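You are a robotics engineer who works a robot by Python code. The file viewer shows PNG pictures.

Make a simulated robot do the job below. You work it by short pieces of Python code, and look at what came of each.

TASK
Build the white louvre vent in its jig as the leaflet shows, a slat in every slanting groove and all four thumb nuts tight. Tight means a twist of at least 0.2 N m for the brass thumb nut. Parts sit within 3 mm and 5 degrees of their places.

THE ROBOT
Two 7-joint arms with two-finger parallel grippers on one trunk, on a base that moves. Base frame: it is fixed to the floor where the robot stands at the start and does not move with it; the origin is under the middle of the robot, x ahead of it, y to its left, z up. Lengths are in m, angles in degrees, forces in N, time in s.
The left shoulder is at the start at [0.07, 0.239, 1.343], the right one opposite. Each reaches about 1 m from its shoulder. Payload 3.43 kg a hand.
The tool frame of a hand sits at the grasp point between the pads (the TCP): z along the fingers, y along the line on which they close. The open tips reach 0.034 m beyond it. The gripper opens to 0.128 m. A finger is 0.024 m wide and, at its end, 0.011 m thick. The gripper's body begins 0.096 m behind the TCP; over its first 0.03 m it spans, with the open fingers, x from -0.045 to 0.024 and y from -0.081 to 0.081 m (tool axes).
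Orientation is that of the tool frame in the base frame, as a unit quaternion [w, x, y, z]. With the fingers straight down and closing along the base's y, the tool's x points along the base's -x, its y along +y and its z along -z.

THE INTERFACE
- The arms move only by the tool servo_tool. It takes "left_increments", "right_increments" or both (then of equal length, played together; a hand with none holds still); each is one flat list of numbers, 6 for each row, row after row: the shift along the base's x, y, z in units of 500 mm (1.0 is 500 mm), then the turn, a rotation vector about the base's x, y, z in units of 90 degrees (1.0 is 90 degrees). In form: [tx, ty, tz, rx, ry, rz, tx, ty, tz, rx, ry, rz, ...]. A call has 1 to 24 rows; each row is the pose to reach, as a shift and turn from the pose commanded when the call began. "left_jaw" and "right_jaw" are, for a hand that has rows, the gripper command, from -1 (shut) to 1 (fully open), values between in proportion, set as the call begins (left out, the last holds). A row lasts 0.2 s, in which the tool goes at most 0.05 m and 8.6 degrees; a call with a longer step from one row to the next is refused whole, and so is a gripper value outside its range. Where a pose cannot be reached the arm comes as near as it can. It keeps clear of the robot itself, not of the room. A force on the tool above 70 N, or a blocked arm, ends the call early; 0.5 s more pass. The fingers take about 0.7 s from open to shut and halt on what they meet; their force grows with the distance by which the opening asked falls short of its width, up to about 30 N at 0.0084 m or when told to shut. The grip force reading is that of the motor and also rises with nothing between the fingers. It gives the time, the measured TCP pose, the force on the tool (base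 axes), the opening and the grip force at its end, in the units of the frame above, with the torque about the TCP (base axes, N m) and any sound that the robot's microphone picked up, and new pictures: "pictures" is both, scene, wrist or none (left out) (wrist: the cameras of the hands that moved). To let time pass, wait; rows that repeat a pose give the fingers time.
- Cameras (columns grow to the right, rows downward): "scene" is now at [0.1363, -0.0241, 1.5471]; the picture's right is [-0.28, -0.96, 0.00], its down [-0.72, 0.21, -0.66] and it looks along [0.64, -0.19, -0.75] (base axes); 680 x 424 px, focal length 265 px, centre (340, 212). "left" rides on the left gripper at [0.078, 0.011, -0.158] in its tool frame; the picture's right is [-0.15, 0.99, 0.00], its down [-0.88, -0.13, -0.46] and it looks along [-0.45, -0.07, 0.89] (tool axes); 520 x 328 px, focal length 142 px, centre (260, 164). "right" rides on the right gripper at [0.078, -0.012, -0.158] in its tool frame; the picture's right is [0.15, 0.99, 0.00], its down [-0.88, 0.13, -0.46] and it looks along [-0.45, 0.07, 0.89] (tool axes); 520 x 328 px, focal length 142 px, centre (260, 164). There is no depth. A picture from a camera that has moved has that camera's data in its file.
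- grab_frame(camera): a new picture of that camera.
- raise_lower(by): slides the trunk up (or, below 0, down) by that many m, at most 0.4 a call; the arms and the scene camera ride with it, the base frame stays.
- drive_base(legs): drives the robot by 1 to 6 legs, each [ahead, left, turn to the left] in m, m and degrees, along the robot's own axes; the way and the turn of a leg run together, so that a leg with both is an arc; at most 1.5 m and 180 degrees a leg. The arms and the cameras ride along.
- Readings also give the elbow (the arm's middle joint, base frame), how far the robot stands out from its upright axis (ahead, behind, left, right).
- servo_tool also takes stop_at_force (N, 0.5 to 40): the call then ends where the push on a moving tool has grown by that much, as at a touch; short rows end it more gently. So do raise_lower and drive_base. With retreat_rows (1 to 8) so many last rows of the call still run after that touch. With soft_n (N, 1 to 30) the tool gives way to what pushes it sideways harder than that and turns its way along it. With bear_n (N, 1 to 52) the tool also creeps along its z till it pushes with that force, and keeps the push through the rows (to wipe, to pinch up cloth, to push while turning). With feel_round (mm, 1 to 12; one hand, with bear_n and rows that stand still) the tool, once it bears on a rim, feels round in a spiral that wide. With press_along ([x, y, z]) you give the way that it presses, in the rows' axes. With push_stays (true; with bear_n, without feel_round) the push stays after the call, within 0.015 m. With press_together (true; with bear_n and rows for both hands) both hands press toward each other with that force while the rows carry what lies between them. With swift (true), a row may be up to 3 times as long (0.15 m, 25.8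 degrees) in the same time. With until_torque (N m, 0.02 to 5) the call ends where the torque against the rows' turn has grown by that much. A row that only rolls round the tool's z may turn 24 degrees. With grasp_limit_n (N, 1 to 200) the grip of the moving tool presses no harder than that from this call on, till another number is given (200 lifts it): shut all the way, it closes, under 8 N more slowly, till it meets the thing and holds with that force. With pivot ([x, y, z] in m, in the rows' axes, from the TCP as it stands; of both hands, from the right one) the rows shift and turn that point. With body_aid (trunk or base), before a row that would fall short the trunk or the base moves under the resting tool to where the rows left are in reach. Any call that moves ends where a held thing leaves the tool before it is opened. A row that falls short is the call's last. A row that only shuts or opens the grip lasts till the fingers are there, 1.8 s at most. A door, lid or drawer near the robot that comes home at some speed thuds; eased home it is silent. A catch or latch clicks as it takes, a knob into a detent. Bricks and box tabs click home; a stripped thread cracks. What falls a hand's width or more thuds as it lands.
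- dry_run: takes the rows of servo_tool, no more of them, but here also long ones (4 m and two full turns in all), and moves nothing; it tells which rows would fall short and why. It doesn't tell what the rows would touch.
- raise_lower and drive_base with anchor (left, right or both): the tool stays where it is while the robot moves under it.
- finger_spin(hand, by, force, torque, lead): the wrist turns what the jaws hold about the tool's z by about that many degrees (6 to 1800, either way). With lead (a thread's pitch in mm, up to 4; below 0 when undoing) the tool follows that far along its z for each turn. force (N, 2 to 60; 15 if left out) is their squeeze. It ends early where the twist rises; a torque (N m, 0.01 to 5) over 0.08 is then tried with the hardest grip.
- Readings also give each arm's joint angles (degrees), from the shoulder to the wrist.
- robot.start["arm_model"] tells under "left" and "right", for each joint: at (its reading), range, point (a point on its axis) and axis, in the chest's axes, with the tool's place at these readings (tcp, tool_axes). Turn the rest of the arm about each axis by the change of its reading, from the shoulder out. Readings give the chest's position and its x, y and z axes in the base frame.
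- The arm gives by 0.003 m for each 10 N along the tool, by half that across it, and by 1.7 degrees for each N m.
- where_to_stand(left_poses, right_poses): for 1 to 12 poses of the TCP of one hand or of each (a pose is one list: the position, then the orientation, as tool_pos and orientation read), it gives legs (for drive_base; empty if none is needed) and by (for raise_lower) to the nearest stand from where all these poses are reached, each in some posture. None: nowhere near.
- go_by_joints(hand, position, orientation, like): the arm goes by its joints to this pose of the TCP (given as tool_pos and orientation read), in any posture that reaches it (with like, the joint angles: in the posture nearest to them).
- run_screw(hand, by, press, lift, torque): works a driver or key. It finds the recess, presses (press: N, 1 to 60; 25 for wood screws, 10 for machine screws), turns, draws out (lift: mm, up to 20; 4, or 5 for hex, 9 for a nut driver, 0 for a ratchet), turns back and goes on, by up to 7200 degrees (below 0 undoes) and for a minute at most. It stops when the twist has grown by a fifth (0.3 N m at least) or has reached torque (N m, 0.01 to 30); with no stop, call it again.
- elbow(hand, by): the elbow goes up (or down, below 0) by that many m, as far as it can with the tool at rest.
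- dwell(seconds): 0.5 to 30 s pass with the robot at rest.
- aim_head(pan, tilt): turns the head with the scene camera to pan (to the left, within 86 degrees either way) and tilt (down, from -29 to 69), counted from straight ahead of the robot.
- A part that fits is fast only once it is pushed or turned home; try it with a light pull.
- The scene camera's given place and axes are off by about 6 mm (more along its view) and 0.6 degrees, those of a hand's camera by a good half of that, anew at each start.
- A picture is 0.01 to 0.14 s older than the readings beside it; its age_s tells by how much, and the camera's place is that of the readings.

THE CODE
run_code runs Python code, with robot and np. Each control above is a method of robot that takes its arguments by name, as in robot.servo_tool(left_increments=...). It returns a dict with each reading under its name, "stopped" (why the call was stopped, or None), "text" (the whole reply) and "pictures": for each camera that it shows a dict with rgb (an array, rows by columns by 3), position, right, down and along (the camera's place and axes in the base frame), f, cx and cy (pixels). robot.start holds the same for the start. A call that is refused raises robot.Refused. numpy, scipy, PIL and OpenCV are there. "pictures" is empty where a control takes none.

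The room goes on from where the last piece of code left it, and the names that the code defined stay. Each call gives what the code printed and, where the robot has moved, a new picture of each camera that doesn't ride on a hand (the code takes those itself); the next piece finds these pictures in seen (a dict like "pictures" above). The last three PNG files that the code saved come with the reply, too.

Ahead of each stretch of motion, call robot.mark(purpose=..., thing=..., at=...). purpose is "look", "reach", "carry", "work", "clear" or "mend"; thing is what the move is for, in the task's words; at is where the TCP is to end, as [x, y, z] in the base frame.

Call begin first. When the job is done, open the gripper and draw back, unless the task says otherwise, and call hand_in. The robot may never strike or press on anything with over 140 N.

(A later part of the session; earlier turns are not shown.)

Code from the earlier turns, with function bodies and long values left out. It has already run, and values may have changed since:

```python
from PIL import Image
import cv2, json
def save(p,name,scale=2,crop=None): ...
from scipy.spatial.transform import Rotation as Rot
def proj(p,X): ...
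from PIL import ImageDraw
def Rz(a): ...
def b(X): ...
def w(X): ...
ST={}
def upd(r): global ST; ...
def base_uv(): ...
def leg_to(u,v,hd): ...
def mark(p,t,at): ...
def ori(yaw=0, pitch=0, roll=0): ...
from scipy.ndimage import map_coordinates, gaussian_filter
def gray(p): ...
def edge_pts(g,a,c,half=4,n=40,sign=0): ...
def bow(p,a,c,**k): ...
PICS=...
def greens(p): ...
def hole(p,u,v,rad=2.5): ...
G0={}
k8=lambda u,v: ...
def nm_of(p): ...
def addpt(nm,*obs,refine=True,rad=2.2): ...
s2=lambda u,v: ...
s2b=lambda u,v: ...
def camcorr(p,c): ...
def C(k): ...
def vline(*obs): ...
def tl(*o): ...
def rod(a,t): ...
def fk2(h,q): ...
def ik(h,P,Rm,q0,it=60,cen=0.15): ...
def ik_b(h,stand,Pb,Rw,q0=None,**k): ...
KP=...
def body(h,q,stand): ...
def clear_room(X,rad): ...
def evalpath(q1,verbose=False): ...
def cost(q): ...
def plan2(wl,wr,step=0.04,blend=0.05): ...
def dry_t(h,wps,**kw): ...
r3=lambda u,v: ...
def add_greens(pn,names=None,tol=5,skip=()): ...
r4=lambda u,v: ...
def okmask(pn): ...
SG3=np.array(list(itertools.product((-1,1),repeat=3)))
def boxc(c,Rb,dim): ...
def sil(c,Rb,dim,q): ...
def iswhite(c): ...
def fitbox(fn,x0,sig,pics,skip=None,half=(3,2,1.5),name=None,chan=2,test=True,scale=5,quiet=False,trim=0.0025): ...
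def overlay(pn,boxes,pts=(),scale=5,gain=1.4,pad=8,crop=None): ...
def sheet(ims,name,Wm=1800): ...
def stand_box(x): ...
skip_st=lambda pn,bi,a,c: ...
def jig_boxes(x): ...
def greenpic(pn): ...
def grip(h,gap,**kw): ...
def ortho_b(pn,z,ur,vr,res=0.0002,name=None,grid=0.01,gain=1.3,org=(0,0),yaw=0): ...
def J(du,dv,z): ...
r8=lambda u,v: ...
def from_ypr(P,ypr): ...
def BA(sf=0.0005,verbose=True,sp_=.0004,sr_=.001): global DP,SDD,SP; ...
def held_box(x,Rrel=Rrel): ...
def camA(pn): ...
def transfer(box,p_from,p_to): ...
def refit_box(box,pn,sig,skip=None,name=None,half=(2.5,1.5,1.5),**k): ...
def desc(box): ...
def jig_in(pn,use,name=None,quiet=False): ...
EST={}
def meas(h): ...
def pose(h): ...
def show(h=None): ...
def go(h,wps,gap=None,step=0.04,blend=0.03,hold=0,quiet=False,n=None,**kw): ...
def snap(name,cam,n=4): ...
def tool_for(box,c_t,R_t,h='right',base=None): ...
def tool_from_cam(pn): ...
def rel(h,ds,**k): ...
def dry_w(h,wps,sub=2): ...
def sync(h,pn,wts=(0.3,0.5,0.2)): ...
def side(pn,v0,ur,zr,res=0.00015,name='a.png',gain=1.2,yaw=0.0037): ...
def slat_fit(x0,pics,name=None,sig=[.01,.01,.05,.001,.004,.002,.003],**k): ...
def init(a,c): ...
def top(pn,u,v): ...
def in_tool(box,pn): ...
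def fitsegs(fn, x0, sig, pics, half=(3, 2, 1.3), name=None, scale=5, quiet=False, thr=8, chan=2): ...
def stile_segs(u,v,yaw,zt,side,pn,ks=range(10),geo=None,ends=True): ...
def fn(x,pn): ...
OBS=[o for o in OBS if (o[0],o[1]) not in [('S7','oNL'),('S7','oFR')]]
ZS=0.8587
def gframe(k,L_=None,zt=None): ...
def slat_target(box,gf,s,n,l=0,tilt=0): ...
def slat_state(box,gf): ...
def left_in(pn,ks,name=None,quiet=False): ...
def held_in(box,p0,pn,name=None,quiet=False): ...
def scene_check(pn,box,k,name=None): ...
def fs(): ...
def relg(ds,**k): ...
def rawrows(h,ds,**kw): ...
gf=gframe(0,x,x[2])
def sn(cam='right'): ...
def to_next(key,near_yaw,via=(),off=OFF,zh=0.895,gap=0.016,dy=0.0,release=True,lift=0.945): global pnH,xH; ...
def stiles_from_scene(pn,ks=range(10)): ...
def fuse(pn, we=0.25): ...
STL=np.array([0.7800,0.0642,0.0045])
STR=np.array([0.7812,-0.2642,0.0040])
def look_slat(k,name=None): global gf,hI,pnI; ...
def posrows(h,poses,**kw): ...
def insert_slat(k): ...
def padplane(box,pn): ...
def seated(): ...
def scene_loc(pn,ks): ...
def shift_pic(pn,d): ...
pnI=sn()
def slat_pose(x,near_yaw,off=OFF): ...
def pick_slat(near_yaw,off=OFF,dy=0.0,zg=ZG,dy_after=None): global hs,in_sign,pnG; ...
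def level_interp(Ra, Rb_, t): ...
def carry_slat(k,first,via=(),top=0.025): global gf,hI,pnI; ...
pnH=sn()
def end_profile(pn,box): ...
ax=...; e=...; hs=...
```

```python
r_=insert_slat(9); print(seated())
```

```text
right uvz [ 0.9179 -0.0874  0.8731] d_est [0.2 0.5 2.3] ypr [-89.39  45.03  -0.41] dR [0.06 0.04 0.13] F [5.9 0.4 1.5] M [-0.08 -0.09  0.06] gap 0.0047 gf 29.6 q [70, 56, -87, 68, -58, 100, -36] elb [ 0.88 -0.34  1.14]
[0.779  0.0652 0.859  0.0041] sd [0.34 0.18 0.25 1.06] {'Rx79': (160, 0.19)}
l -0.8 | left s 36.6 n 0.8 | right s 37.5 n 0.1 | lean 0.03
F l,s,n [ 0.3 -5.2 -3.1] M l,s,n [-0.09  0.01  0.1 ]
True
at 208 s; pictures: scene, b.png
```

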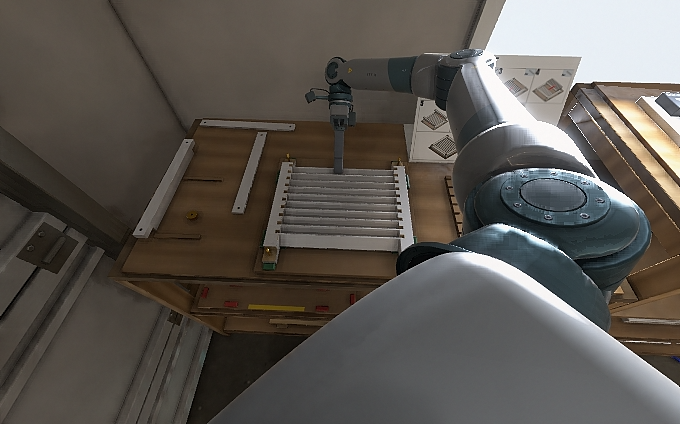

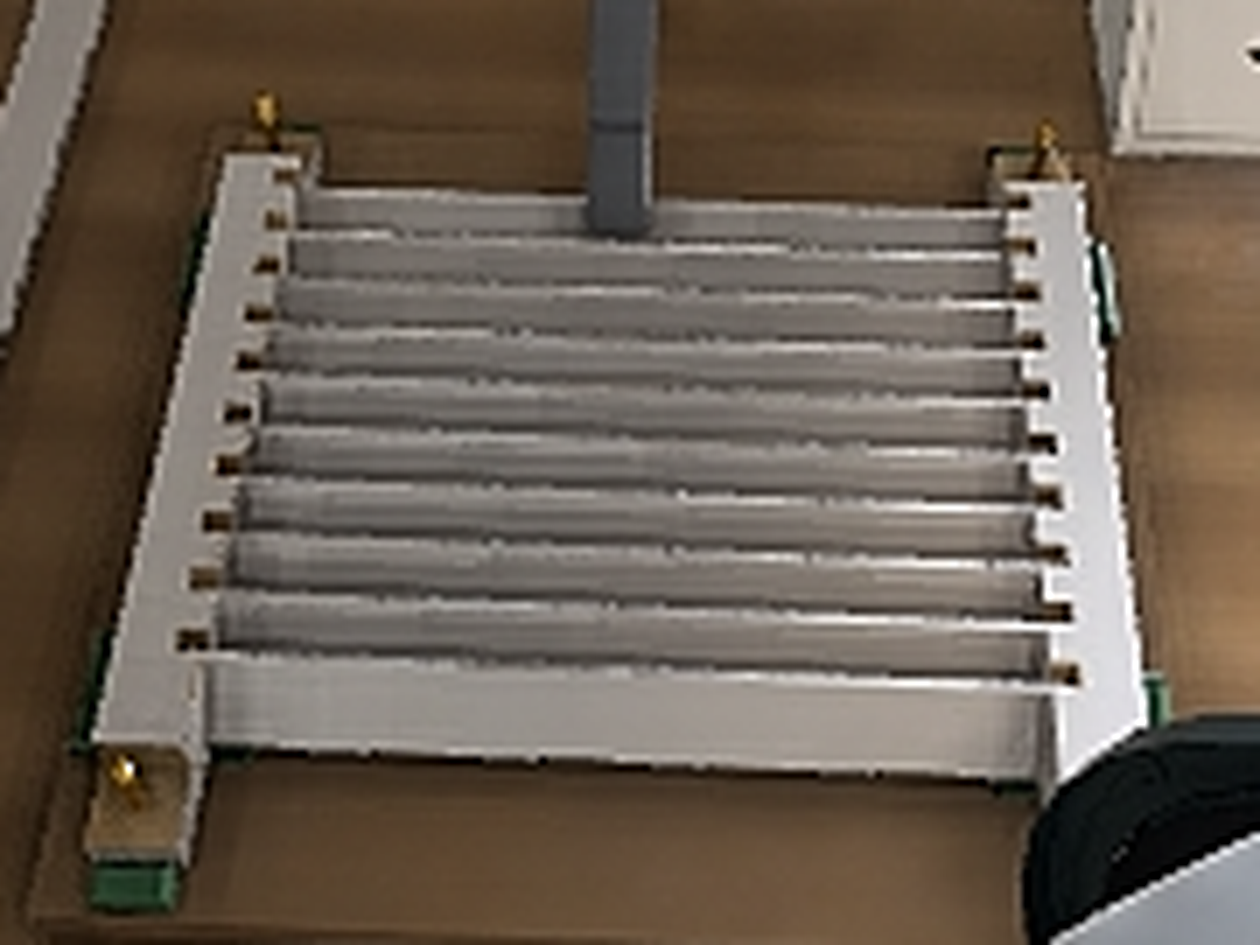

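```python
pS=sn('scene'); stiles_from_scene(pS)
BA(verbose=False,sp_=0.0008,sr_=0.0008)
for k in ['rLn','rLf','rRn','rRf','sAn','sAf','sBl','sBr','nL','n1','n2','n3']: print(k,G0[k])
ims=[ortho_b('Rx69',0.8425,(-0.025,0.025),(-0.025,0.025),0.00012,org=G0['rLn'][:2],grid=0.005),
     ortho_b('Rx60',0.8188,(-0.025,0.025),(-0.025,0.025),0.00012,org=G0['sAf'][:2],grid=0.005),
     ortho_b('R12',0.823,(-0.025,0.025),(-0.025,0.025),0.00012,org=G0['n1'][:2],grid=0.005,gain=1),
     ortho_b('Rx69',0.823,(-0.025,0.025),(-0.025,0.025),0.00012,org=G0['nL'][:2],grid=0.005)]
sheet(ims,'a.png')
def vplane(pn,c,half=0.02,zr=(0.835,0.89),res=0.0001,gain=1.4):
    q=C(pn); o=b(q['position']); d=np.array([c[0]-o[0],c[1]-o[1],0]); d/=np.linalg.norm(d); t=np.array([d[1],-d[0],0])
    Z,X=np.meshgrid(np.arange(zr[1],zr[0],-res),np.arange(-half,half,res),indexing='ij'); P=np.array([c[0],c[1],0])+X[...,None]*t+Z[...,None]*np.array([0,0,1.])
    uv=proj(q,w(P)).astype(np.float32); im=Image.fromarray(np.clip(cv2.remap(np.asarray(q['rgb'],np.float32),uv[...,0]-0.5,uv[...,1]-0.5,cv2.INTER_CUBIC)*gain,0,255).astype(np.uint8)); dr=ImageDraw.Draw(im)
    for z in np.arange(np.ceil(zr[0]*200)/200,zr[1],0.005):
        y=(zr[1]-z)/res; dr.text((2,y-5),'%.3f'%z,fill=(255,255,0))
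        for x in np.arange(-0.015,0.0151,0.005): xx=(x+half)/res; dr.line([xx-2,y,xx+2,y],fill=(0,255,255)); dr.line([xx,y-2,xx,y+2],fill=(0,255,255))
    dr.text((half/res,2),pn,fill=(255,255,0)); return im
FL=STL[:2]+0.1545*np.array([1,STL[2]]); NR=STR[:2]-0.1545*np.array([1,STR[2]])
sheet([vplane('Rx59',FL),vplane('Rx64',FL),vplane('Rx54',FL),vplane('R14',FL),vplane('R14',NR),vplane('Rx78',FL),vplane('R2',G0['st1R'][:2],zr=(0.817,0.872)),vplane('R6',G0['st2L'][:2],zr=(0.817,0.872))],'b.png')
```

```text
L [0.7796 0.0641 0.0039] R [ 0.7806 -0.2644  0.0032] z 0.8589 spacing 0.3285 R-L du 0.0011
scene [ 2.2  0.  -3.7] [-0.36 -0.02 -0.02] sd [1.2 1.6 1.5] [0.09 0.07 0.05]
left [ 2.3 -4.4 -6.8] [-0.03  0.15  0.09] sd [0.3 1.  1.6] [0.1  0.06 0.06]
right [ 0.  -0.1  4.6] [ 0.08 -0.15  0.36] sd [0.2 0.9 1.5] [0.09 0.05 0.05]
cost 61.3 rms 0.167 SP [ 0.023   0.0301  0.0548 -0.1013]
[('S2', 'st1R', [0.0, 0.8]), ('S2', 'st1L', [-0.1, 0.9]), ('R8', 'iFR', [-0.2, 0.8])]
rLn [0.6804 0.4056 0.8417]
rLf [1.0075 0.4097 0.8426]
rRn [ 0.6043 -0.5357  0.8412]
rRf [ 0.9329 -0.5303  0.8414]
sAn [0.7751 0.1872 0.8175]
sAf [1.0862 0.1897 0.8166]
sBl [1.1403 0.4053 0.8195]
sBr [1.135  0.0964 0.8178]
nL [0.7438 0.3062 0.8227]
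n1 [ 0.7315 -0.4712  0.8221]
n2 [ 0.8262 -0.4858  0.822 ]
n3 [ 0.7302 -0.5882  0.8222]
at 208 s; pictures: a.png, b.png
```

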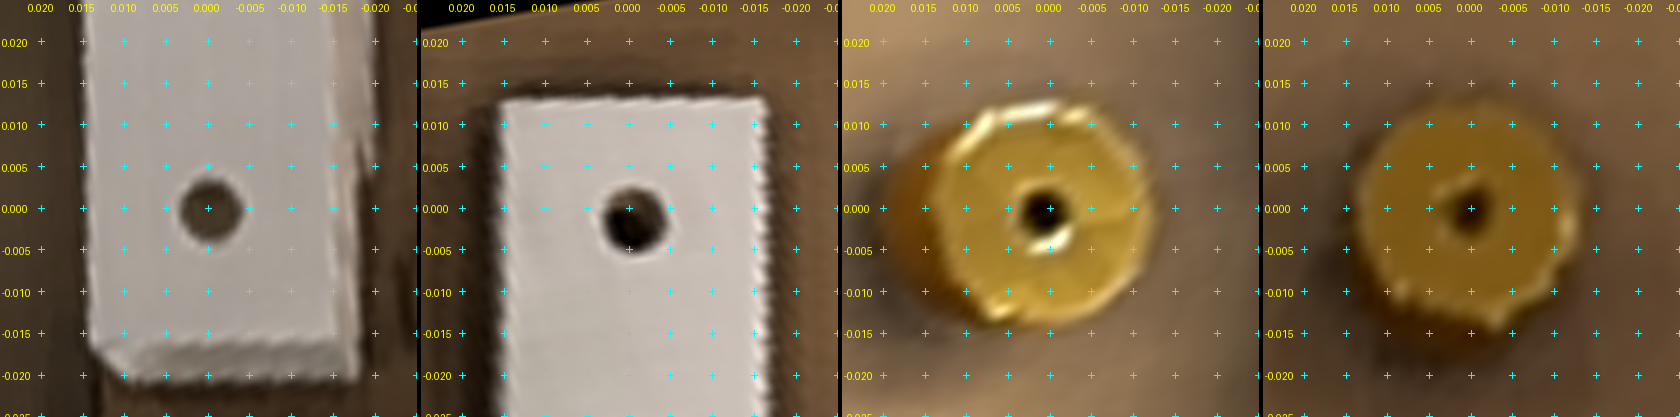

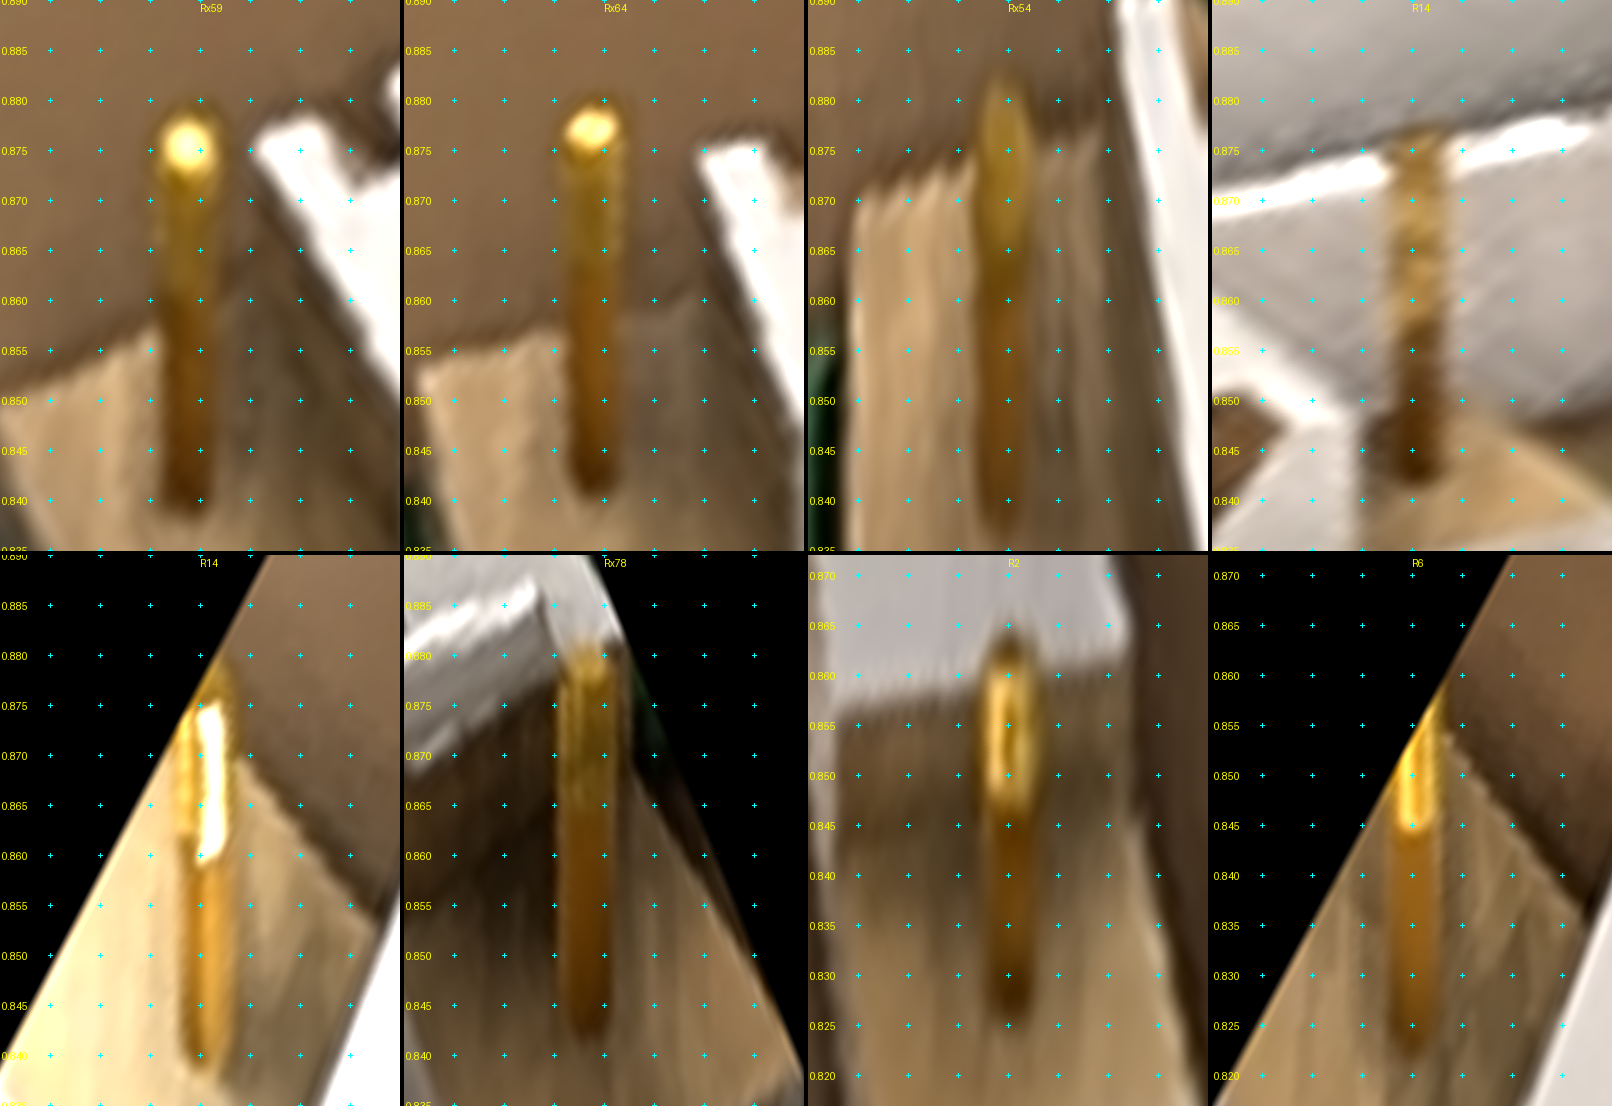

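```python
ims=[]
def evalst(stand,keys):
    print(stand)
    for k_ in keys:
        P,Rw=KP[k_]; q,e,mg,el=ik_b('right',stand,P,Rw); print('  ',k_,np.round(q),'FAIL %.3f'%e if e>0.002 else '',round(mg),np.round(el,2))
KP.update(railR=([0.794,-0.533,0.86],ori(181)),railRh=([0.794,-0.533,0.95],ori(181)),near=([0.6255,-0.075,0.878],ori(-90)),nearh=([0.6255,-0.075,0.945],ori(-90)),
 railL=([0.869,0.408,0.86],ori(181)),railL0=([0.819,0.408,0.86],ori(1)),far=([0.9345,-0.075,0.878],ori(-90)),sB=([1.137,0.21,0.846],ori(89)),sA=([0.951,0.1885,0.846],ori(180)),
 pL=([0.82,0.064,0.894],ori(180)),pR=([0.80,-0.264,0.894],ori(180)),pRh=([0.80,-0.264,0.945],ori(180)),nL=([0.744,0.306,0.847],ori(-135)),FL=([0.9345,0.064,0.91],ori(-135)),
 NL=([0.6255,0.064,0.91],ori(-90)),NR=([0.6255,-0.264,0.91],ori(-90)),FR=([0.9345,-0.264,0.91],ori(-135)),n1=([0.7315,-0.471,0.847],ori(-90)),n2=([0.826,-0.486,0.847],ori(-90)),n3=([0.730,-0.588,0.847],ori(-90)))
print(ST['chest position'],base_uv())
evalst((0.245,-0.159,20,1.22),['railR','railRh','near','nearh'])
evalst((0.245,-0.159,15,1.22),['railR','railRh','near','nearh'])
evalst((0.25,-0.08,55,1.22),['railL','railL0','far','sB','sA','pL','pR','pRh','nL','FL','FR'])
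evalst((0.20,-0.10,0,1.22),['n1','n2','n3','NL','NR','FR'])
pL=sn('left'); save(np.clip(PICS[pL][0]['rgb']*1.2,0,255),'l.png',3)
```

```text
[0.2314, -0.1815, 1.2289] (np.float64(0.24506096993039395), np.float64(-0.15887961170891166), np.float64(44.6))
(0.245, -0.159, 20, 1.22)
   railR [  58.   90.  -79.  118. -100.   71.   49.]  26 [ 0.56 -0.75  1.21]
   railRh [ 65.  93. -72. 121. -92.  83.  47.]  23 [ 0.54 -0.76  1.23]
   near [  87.   21. -108.  131. -104.   78.   41.]  13 [ 0.82 -0.34  1.19]
   nearh [  97.   21. -106.  133.  -94.   76.   41.]  11 [ 0.81 -0.34  1.27]
(0.245, -0.159, 15, 1.22)
   railR [  66.   83.  -84.  116. -101.   75.   48.]  28 [ 0.56 -0.76  1.19]
   railRh [ 79.  85. -85. 119. -93.  86.  48.]  25 [ 0.55 -0.76  1.21]
   near [  88.   16. -107.  127. -103.   77.   38.]  17 [ 0.8  -0.35  1.2 ]
   nearh [  97.   16. -105.  130.  -93.   75.   38.]  14 [ 0.8  -0.35  1.27]
(0.25, -0.08, 55, 1.22)
   railL [ 83.  24. -99.  59. -89.  77.  89.]  38 [0.83 0.08 1.17]
   railL0 [  84.   24. -100.   67.  -90.   77.  -82.]  38 [0.83 0.08 1.17]
   far [ 60.  91. -79. 115. -98.  74.  -9.]  29 [ 0.85 -0.39  1.21]
   sB [ 78.  34. -89.  21. -88.  79. 133.]  19 [0.87 0.01 1.15]
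   sA [ 80.  55. -96.  88. -95.  75.  89.]  40 [ 0.91 -0.14  1.17]
   pL [  80.   72.  -95.  126. -101.   81.  110.]  18 [ 0.9  -0.26  1.19]
   pR [  44.  122.  -89.  139. -105.   48.   78.]  5 [ 0.72 -0.5   1.36]
   pRh [ 54. 127. -85. 140. -95.  59.  71.]  4 [ 0.67 -0.52  1.36]
   nL [  83.   35. -102.   98.  -98.   75.   75.]  40 [0.87 0.01 1.17]
   FL [ 83.  73. -94. 108. -95.  81.  45.]  34 [ 0.9  -0.27  1.2 ]
   FR [ 51. 115. -81. 116. -87.  59.  12.]  28 [ 0.75 -0.49  1.32]
(0.2, -0.1, 0, 1.22)
   n1 [  78.   61.  -97.  109. -101.   76.  -40.]  35 [ 0.49 -0.7   1.17]
   n2 [ 81.  53. -97.  89. -95.  75. -52.]  40 [ 0.55 -0.66  1.17]
   n3 [ 74.  70. -91. 101. -98.  75. -58.]  40 [ 0.43 -0.73  1.17]
   NL [  89.   -6. -101.  100.  -92.   79.   17.]  17 [ 0.69 -0.26  1.21]
   NR [  91.   41. -106.  133. -100.   79.    3.]  11 [ 0.61 -0.59  1.22]
   FR [  89.   22. -102.   67.  -86.   79.   -1.]  36 [ 0.67 -0.47  1.21]
at 208 s; pictures: l.png
```

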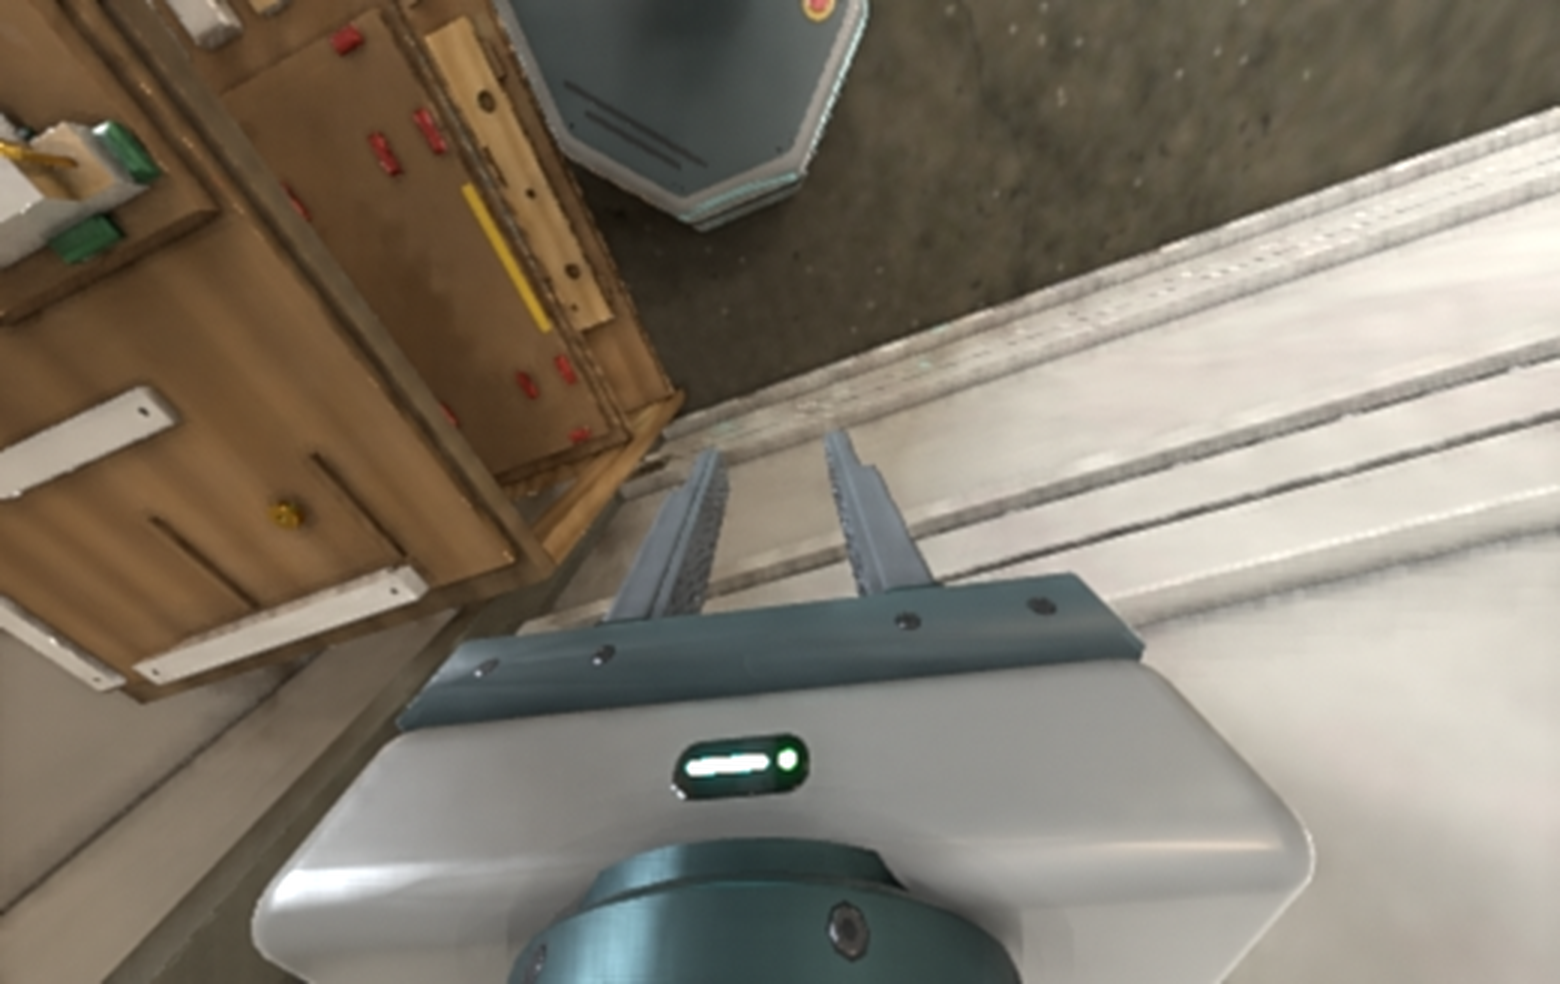

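```python
def drive_to(u,v,hd):
    x0,y0,h0=ST['robot x, y, heading']; r_=upd(robot.drive_base(legs=[leg_to(u,v,hd)])); EST.clear(); print(r_['stopped'],np.round(base_uv(),4)); show(); return r_
def rail_axis(a,c): a=G0[a][:2];c=G0[c][:2]; d=(c-a)/np.linalg.norm(c-a); return (a+c)/2,d,np.degrees(np.arctan2(d[1],d[0]))
cR_,dR_,yR_=rail_axis('rRn','rRf'); OFFR=0.026; gp_=cR_+OFFR*dR_
EST['right']=fuse(pnI,0); O,el,es,en=gf; P=b(pose('right')[0]); bu,bv,bh=base_uv()
mark('clear','slat',P-es*0.035); grip('right',0.016)
pre=np.array([bu,bv,0])+Rz(np.radians(bh-20))@np.array([gp_[0]-bu,gp_[1]-bv,0.945]); Rpre=ori(180+yR_+bh-20)
wps=[(P-es*0.035,None),([0.93,-0.17,0.95],level_interp(pose('right')[1],Rpre,0.5)),(pre,Rpre)]
print(dry_w('right',wps)); mark('reach','cross rail',[*gp_,0.86])
go('right',wps,blend=0.025,step=0.045)
drive_to(bu,bv,20)
go('right',[([*gp_,0.895],ori(180+yR_))],gap=0.046,step=0.03)
pnH=sn(); pS=sn('scene'); save(np.clip(PICS[pnH][0]['rgb'],0,255),'r.png',3,(0,0,520,230))
```

```text
every row is in reach
right uvz [ 0.8979 -0.2714  0.9437] d_est [-2.4 -1.6 -1.3] ypr [-154.5     0.03    0.11] dR [ 0.11  0.03 -0.04] F [ 0.8 -0.5  0. ] M [-0.01  0.03  0.  ] gap 0.016 gf 0.0 q [75, 94, -84, 122, -94, 82, 48] elb [ 0.77 -0.58  1.23]
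None [ 0.2467 -0.1545 20.3   ]
left uvz [0.4639 0.2971 1.0131] d_est [0. 0. 0.] ypr [54.81  0.39 -0.23] dR [0. 0. 0.] F [-0.5  0.1 -0.2] M [ 0.03 -0.02  0.  ] gap 0.0504 gf 0.1 q [140, -12, 144, 144, 80, 31, 114] elb [0.53 0.13 1.53]
right uvz [ 0.7935 -0.53    0.9452] d_est [0. 0. 0.] ypr [-179.     -0.11    0.12] dR [0. 0. 0.] F [ 0.7 -0.5 -1.2] M [-0.04 -0.    0.  ] gap 0.016 gf 0.0 q [75, 94, -84, 122, -94, 82, 48] elb [ 0.54 -0.76  1.23]
right uvz [ 0.7919 -0.5318  0.8949] d_est [-2.7  0.8 -0.1] ypr [-178.89    0.24    0.1 ] dR [0.1  0.24 0.17] F [ 0.8  1.2 -0.1] M [ 0.02  0.01 -0.02] gap 0.0462 gf 0.0 q [70, 93, -87, 120, -98, 75, 48] elb [ 0.55 -0.75  1.23]
at 216 s; pictures: scene, r.png
```

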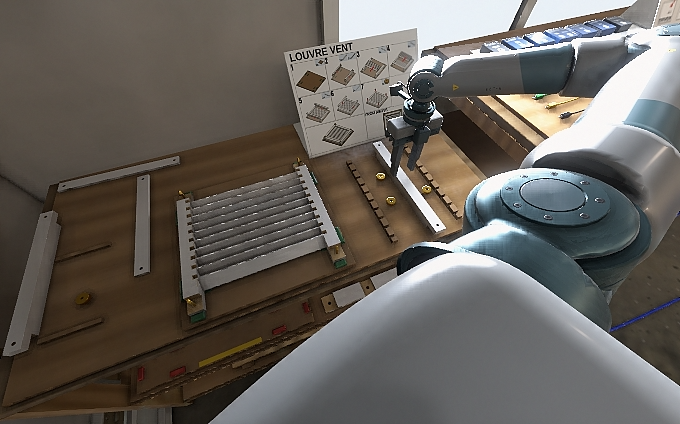

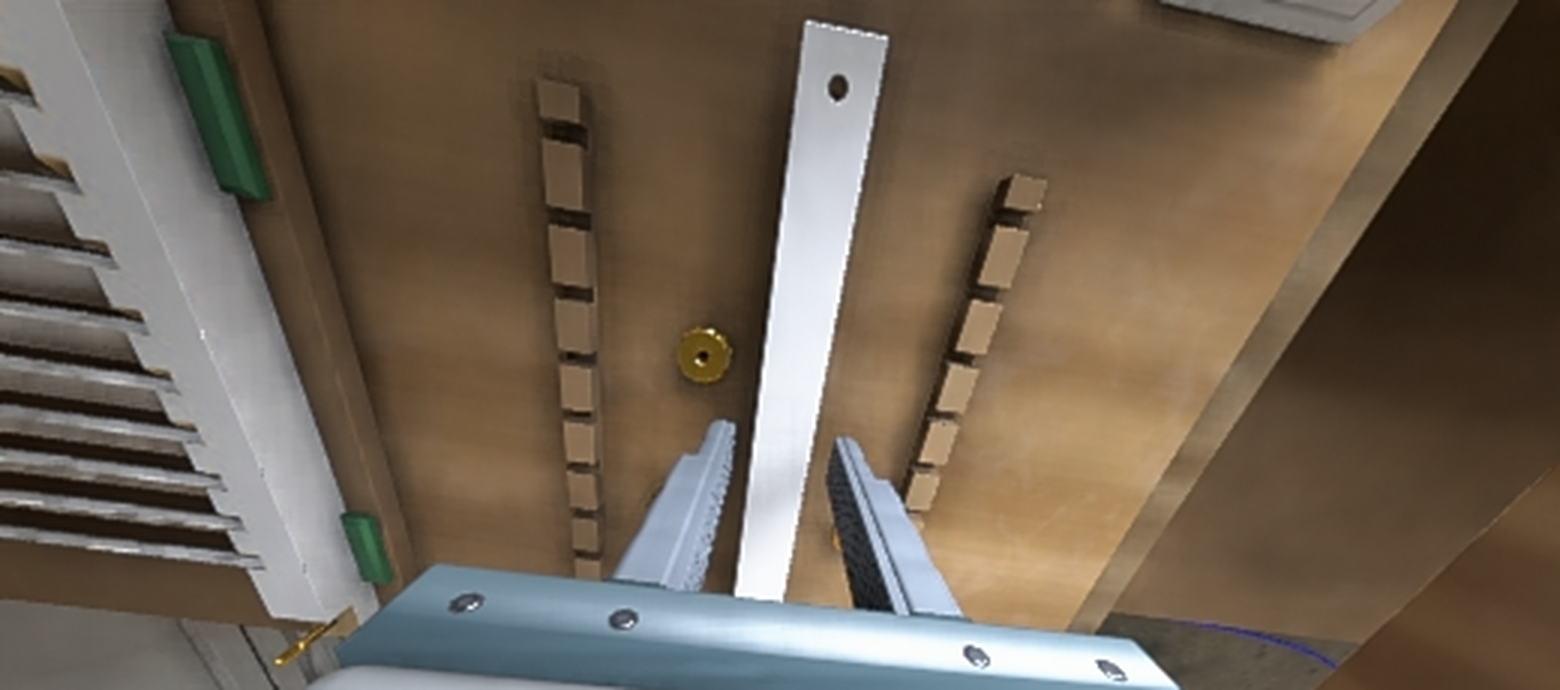

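```python
def bar_segs(box,hh,pn,hr=0.0039,ends=False,both=False):
    c,Rb,dim=box; K=boxc(*box); S=[]; q=C(pn)
    for i,j in sil(c,Rb,dim,q):
        long_=SG3[i,0]!=SG3[j,0]
        if long_:
            a,e=K[i],K[j]; 
            if (Rb@SG3[i]*[0,0,1]).sum()<0 or True: a,e=a+(e-a)*0.1,e+(a-e)*0.02
            n=c-K[i]; n=n-Rb[:,0]*(n@Rb[:,0]); o=b(q['position'])-K[i]; o-=Rb[:,0]*(o@Rb[:,0]); o/=np.linalg.norm(o); n-=o*(n@o); n/=np.linalg.norm(n)
            for t in range(3): S.append((a+(e-a)*t/3,a+(e-a)*(t+1)/3,n))
    up=Rb[:,2]*np.sign(Rb[2,2])
    for sgn in ((1,-1) if both else (1,)):
        h=c+up*dim[2]/2+Rb[:,0]*hh*sgn; an=np.linspace(0,2*np.pi,9); V=np.outer(np.cos(an),Rb[:,0])+np.outer(np.sin(an),Rb[:,1])
        for t in range(8): m=V[t]+V[t+1]; S.append((h+V[t]*hr*1.05,h+V[t+1]*hr*1.05,m/np.linalg.norm(m)))
    S=np.array(S); return S[:,0],S[:,1],S[:,2]
def bar_fit(box,hh,pn,sig,name=None,half=(4,2.5,1.5,1.3),quiet=False):
    c,Rb,dim=box
    mk=lambda x:(c+Rb@x[:3],Rb@Rot.from_rotvec(x[3:6]).as_matrix(),dim+[0,x[6],0])
    S0_=len(bar_segs(box,hh,pn)[0])
    def fn(x,p_):
        bx=mk(x); A,Bb,N=bar_segs((c,Rb,bx[2]),hh,p_,hr=0.0039+x[7]); M=bx[1]@Rb.T
        return (A-c)@M.T+bx[0],(Bb-c)@M.T+bx[0],N@M.T
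    x=fitsegs(fn,np.zeros(8),list(sig)+[0.0005,0.0004],[pn],half=half,name=name,quiet=quiet); bx=mk(x); return (bx[0],bx[1],dim)
RD=np.array([0.360,0.030,0.0312]); RH=0.164
rb=(np.array([*cR_,0.8108+0.0156]),Rz(np.radians(yR_)),RD)
rb=bar_fit(rb,RH,pnH,[.004,.004,.0001,.0001,.0001,.02]); print(desc(rb))
def pick_bar(box,hh,off,zg,touch=False):
    global pnG,hs
    EST['right']=tool_from_cam(pnH); xt=box[1][:,0]; Rm=ori(np.degrees(np.arctan2(xt[1],xt[0]))+180); g=box[0]+off*xt+0.0004*b(Rm[:,1]); g[2]=zg; P=b(pose('right')[0])
    r_=go('right',[([g[0],g[1],P[2]-0.008],Rm),(g,None)],step=0.006,blend=0.004,quiet=True,stop_at_force=3)
    if r_['stopped'] or np.linalg.norm(ST['right_contact_force'])>3: show('right'); return False
    return grip_bar(box,hh,off)
def grip_bar(box,hh,off):
    global pnG,hs
    grip('right',0); show('right'); pnG=sn(); EST['right']=fuse(pnG); P,Rm=pose('right'); xt=b(Rm[:,0]); c=b(P)-off*xt-0.0004*b(Rm[:,1]); c[2]=box[0][2]
    hs=bar_fit((c,Rz(np.arctan2(xt[1],xt[0])),box[2]),hh,pnG,[.004,.002,.0001,.0001,.0001,.004],name='c.png'); c_,R_=in_tool(hs,pnG)
    print('in tool',c_,np.round(np.degrees(Rot.from_matrix(R_@np.diag(np.sign(np.diag(R_))).T).as_rotvec()),2)); return True
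mark('reach','cross rail',[*gp_,0.860])
pick_bar(rb,RH,OFFR,0.860)
```

```text
[-0.0014 -0.0003  0.     -0.      0.      0.0001  0.0003 -0.0002] sd [0.18 0.08 0.1  0.1  0.1  0.69 0.09 0.13] {'Rx83': (299, 0.1)}
(array([ 0.7672, -0.5333,  0.8264]), array([ 0.94,  0.  , -0.  ]))
right uvz [ 0.7957 -0.5324  0.8593] d_est [ 2.5  0.8 -0.7] ypr [-179.34   -0.11    0.12] dR [ 0.12 -0.11 -0.29] F [-0.3  0.7  0.4] M [-0.   -0.26  0.11] gap 0.0293 gf 29.7 q [67, 91, -89, 118, -101, 70, 49] elb [ 0.57 -0.75  1.22]
[-0.0013 -0.0004 -0.      0.      0.      0.0018  0.     -0.0002] sd [0.13 0.11 0.1  0.1  0.1  0.86 0.08 0.09] {'Rx85': (220, 0.1)}
in tool [-0.0274  0.0001  0.0332] [-0.12 -0.11 -0.1 ]
at 219 s; pictures: scene, c.png
```

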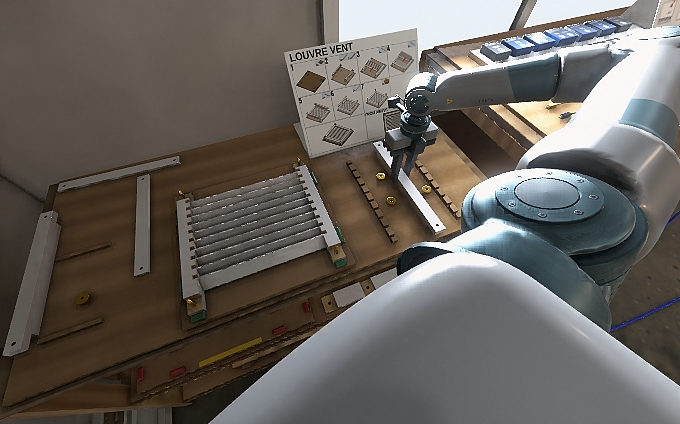

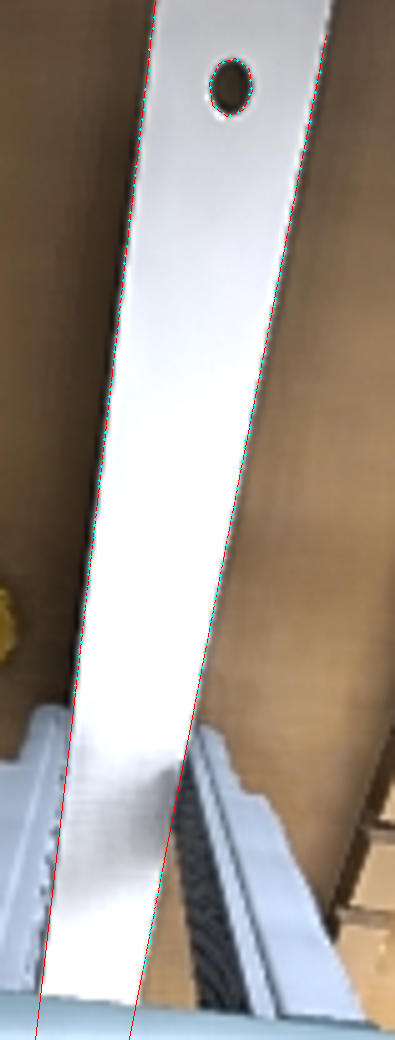

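```python
x=stiles_from_scene(pS); x2=stiles_from_scene('Sx81')
STL=np.array([0.7796,0.0641,0.0039]); STR=np.array([0.7806,-0.2644,0.0032]); SS=0.1545; ZSTUD=0.878
def stud(side,far,d=np.zeros(2)):
    S_=STL if side=='L' else STR; return S_[:2]+d+(SS if far else -SS)*np.array([np.cos(S_[2]),np.sin(S_[2])])
def bar_target(box,a,c,hh,zu,thick,tilt=0,da=(0,0),dc=(0,0)):
    # a: stud under the camera-side hole, c: the other; zu: height of the underside at hole a; tilt>0 lifts the other end
    a=np.array(a)+da; c=np.array(c)+dc; d=(a-c)/np.linalg.norm(a-c); mid=(a+c)/2
    Rb=Rz(np.arctan2(d[1],d[0]))@Rot.from_rotvec([0,np.radians(tilt),0]).as_matrix()
    ha=np.array([*(mid+d*hh),zu]); cen=ha-Rb@np.array([hh,0,box[2][2]/2-thick])
    return tool_for(box,cen,Rb)
def bar_state(box,a,c,hh,thick):
    cc,Rb,dim=box; ha=cc+Rb@np.array([hh,0,dim[2]/2-thick]); hc=cc+Rb@np.array([-hh,0,dim[2]/2-thick])
    print('seen hole - stud (mm)',np.round((ha[:2]-a)*1000,1),'z',round(ha[2],4),'| other',np.round((hc[:2]-c)*1000,1),'z',round(hc[2],4),'roll',round(np.degrees(np.arcsin(Rb[2,1])),2),'F',np.round(b(ST['right_contact_force']),1),'M',np.round(b(ST['right_moment']),2))
def carry_bar(a,c,hh,thick,lift,via=(),thing='cross rail',zu=0.885,tilt=0):
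    pt=bar_target(hs,a,c,hh,zu,thick,tilt); P,Rm=pose('right'); P=b(P)
    pts=np.array([[P[0],P[1],lift]]+[[*v,lift] for v in via]+[[pt[0][0],pt[0][1],lift]]); d=np.cumsum([0]+[np.linalg.norm(pts[i+1]-pts[i]) for i in range(len(pts)-1)]); d/=d[-1]
    wps=[(np.array([np.interp(t,d,pts[:,j]) for j in range(3)]),level_interp(Rm,pt[1],t)) for t in np.linspace(0,1,5)]+[pt]
    t_=dry_w('right',wps)
    if 'every row' not in t_: print(t_); return False
    mark('carry',thing,bar_target(hs,a,c,hh,0.8587-(0.016 if thick>0.01 else 0),thick)[0]); go('right',wps,blend=0.022,step=0.045); return True
carry_bar(stud('L',0),stud('R',0),RH,0.016,0.95,tilt=0.8)
pnI=sn(); pS=sn('scene'); save(np.clip(PICS[pnI][0]['rgb']*1.1,0,255),'r.png',3,(0,0,520,230)); save(np.clip(PICS[pS][0]['rgb']*1.3,0,255),'b.png',7,(160,200,370,340))
```

```text
L [0.7792 0.0634 0.0042] R [ 0.7804 -0.2648  0.0028] z 0.8592 spacing 0.3282 R-L du 0.0011
L [0.7795 0.0641 0.0039] R [ 0.7805 -0.2644  0.0033] z 0.8587 spacing 0.3284 R-L du 0.0011
right uvz [ 0.625  -0.0721  0.9202] d_est [-0.6  0.8 -0.3] ypr [-89.66  -0.04  -0.65] dR [ 0.04 -0.15  0.27] F [ 0.5 -0.2 -1.8] M [ 0.07 -0.03 -0.01] gap 0.0293 gf 30.2 q [76, 23, -89, 134, -102, 96, 40] elb [ 0.81 -0.35  1.13]
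at 224 s; pictures: scene, r.png, b.png
```

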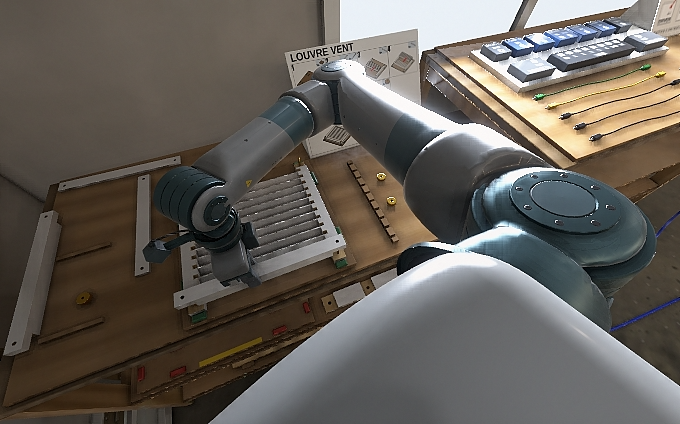

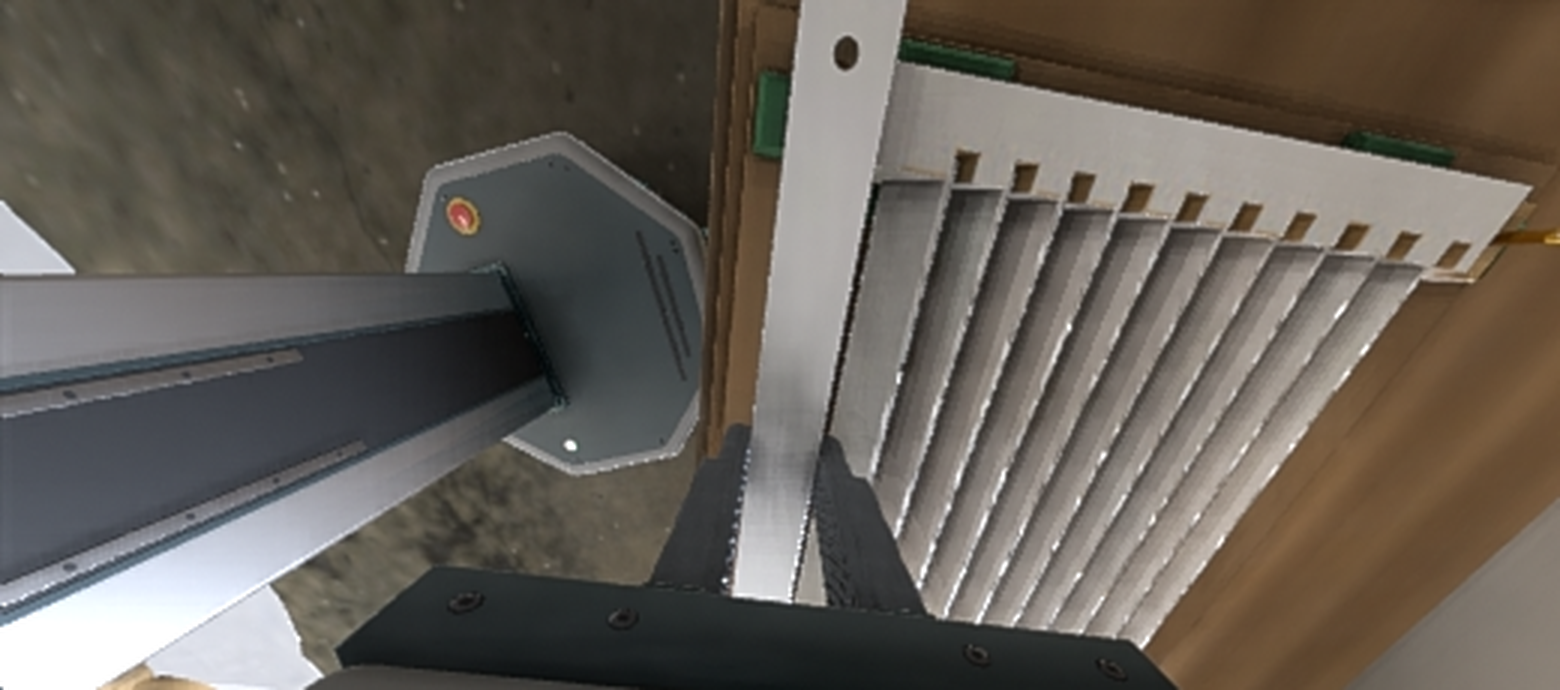

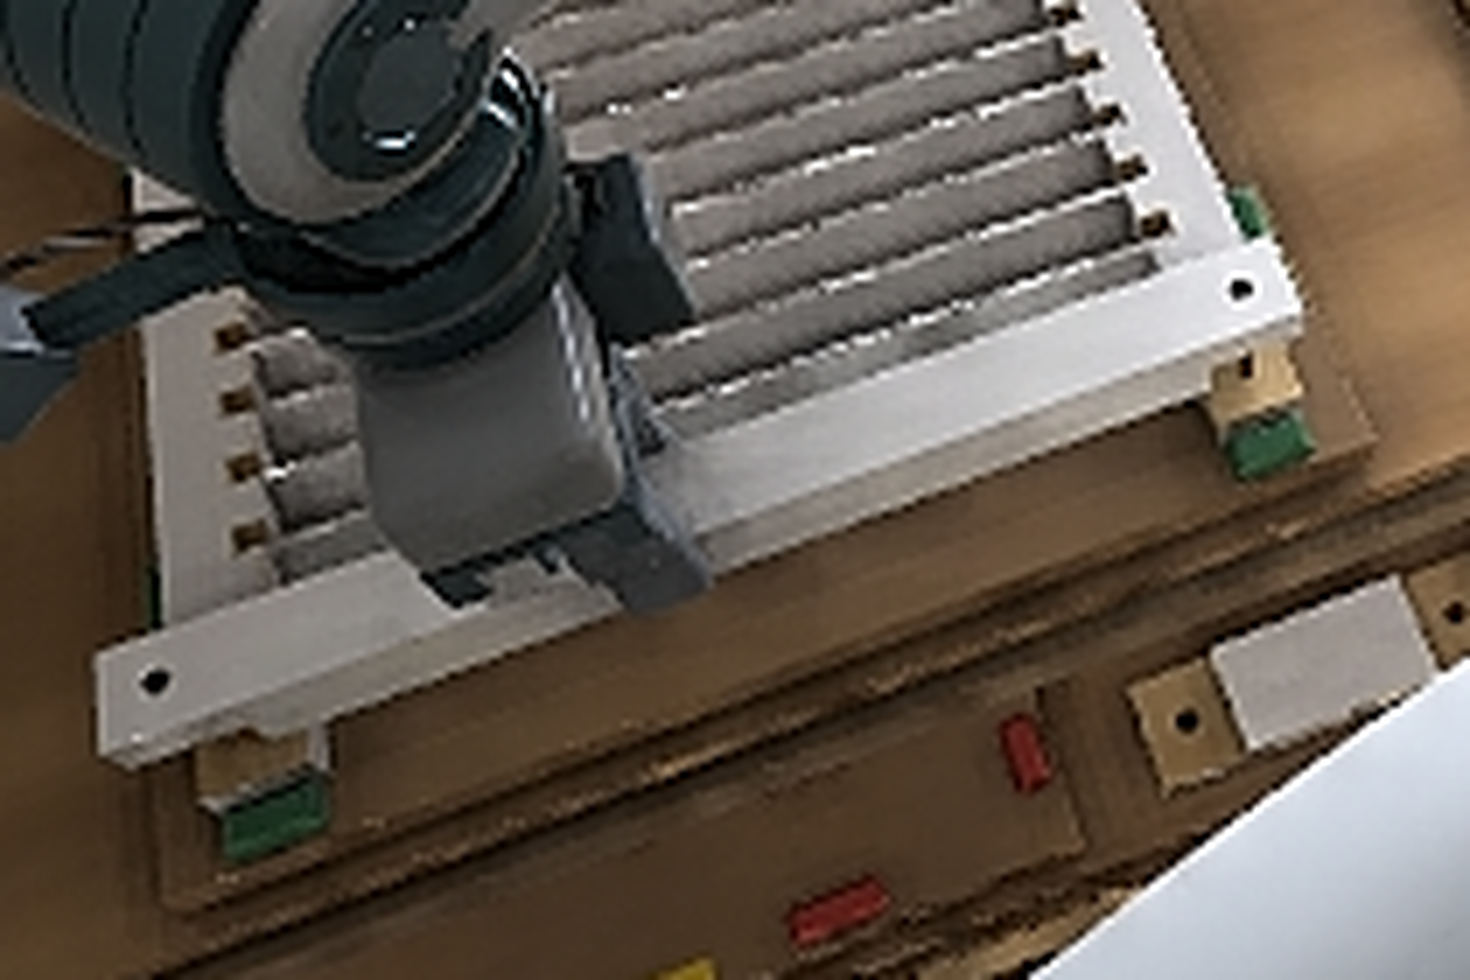

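```python
x=left_in(pnI,range(10),name='a.png'); print(x, x[:2]-STL[:2], x[2]-ZS)
d=x[:2]-STL[:2]
hI=bar_fit(transfer(hs,pnG,pnI),RH,pnI,[.0006,.0004,.0004,.002,.002,.002],name='b.png')
bar_state(hI,stud('L',0,d),stud('R',0,d),RH,0.016)
print(in_tool(hI,pnI)[0], tool_from_cam(pnI)[0], b(tool_from_cam(pnI)[0]), b(pose('right')[0]))
```

```text
[0.7796 0.0643 0.8584 0.0027] sd [0.19 0.07 0.19 0.45] {'Rx86': (338, 0.11)}
[0.7796 0.0643 0.8584 0.0027] [0.     0.0002] -0.0002941172790854596
[-0.0002 -0.0001 -0.      0.      0.0004  0.0008  0.0001 -0.0002] sd [0.19 0.11 0.39 1.99 1.94 0.82 0.11 0.09] {'Rx86': (220, 0.1)}
seen hole - stud (mm) [-0.8  0.8] z 0.8848 | other [-0.3  1.2] z 0.8887 roll -0.23 F [ 0.5 -0.2 -1.8] M [ 0.07 -0.03 -0.01]
[-0.0273 -0.      0.0334] [ 0.6128 -0.1421  0.9202] [ 0.6249 -0.0718  0.9202] [ 0.6256 -0.0729  0.9205]
at 224 s; pictures: a.png, b.png
```

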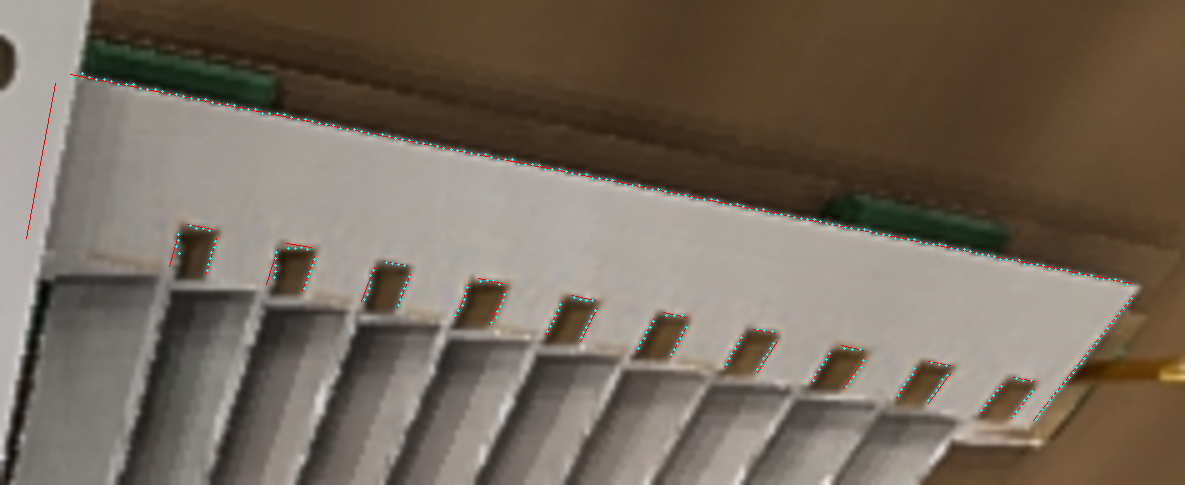

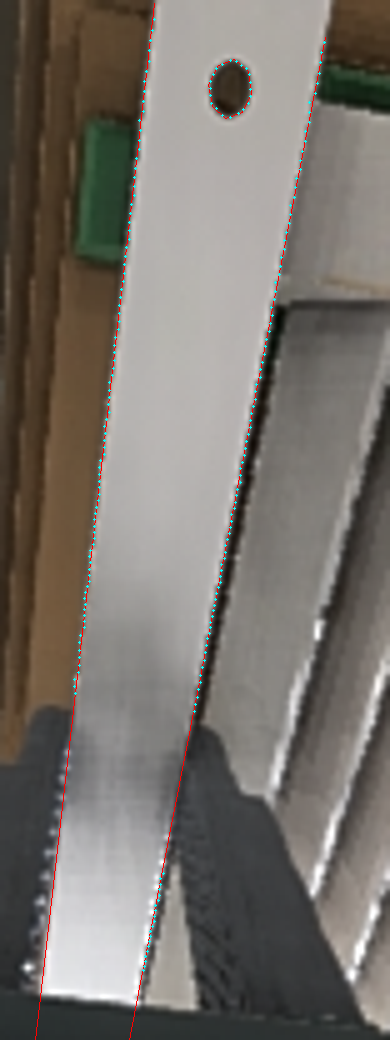

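```python
EST['right']=tool_from_cam(pnI); a_,c_=stud('L',0,d),stud('R',0,d)
T=lambda zu,tilt=0,**k: bar_target(hI,a_,c_,RH,zu,0.016,tilt,**k)
mark('carry','cross rail',T(0.8427)[0])
r=posrows('right',[T(0.881,0.8),T(0.878,0.8),T(0.875,0.7),T(0.873,0.4),T(0.871,0.1),T(0.868),T(0.865)],stop_at_force=4)
pn=sn(); x=left_in(pn,range(10),quiet=True); hJ=bar_fit(transfer(hI,pnI,pn),RH,pn,[.0006,.0004,.0004,.002,.002,.002],name='b.png',quiet=True); d2=x[:2]-STL[:2]
bar_state(hJ,stud('L',0,d2),stud('R',0,d2),RH,0.016); print(x[2]-ZS)
```

```text
right uvz [ 0.6259 -0.0756  0.8969] d_est [ 0.2 -2.4 -1.9] ypr [-89.82   0.25   0.07] dR [ 0.03  0.05 -0.06] F [ 0.1  1.1 -2.7] M [ 0.06  0.05 -0.02] gap 0.0293 gf 30.1 q [74, 24, -91, 133, -106, 94, 39] elb [ 0.81 -0.36  1.12]
seen hole - stud (mm) [ 0.2 -1.3] z 0.8651 | other [ 1.  -0.9] z 0.8652 roll 0.16 F [ 0.1  1.1 -2.7] M [ 0.06  0.05 -0.02]
-9.205822043789613e-05
at 226 s; pictures: scene, b.png
```

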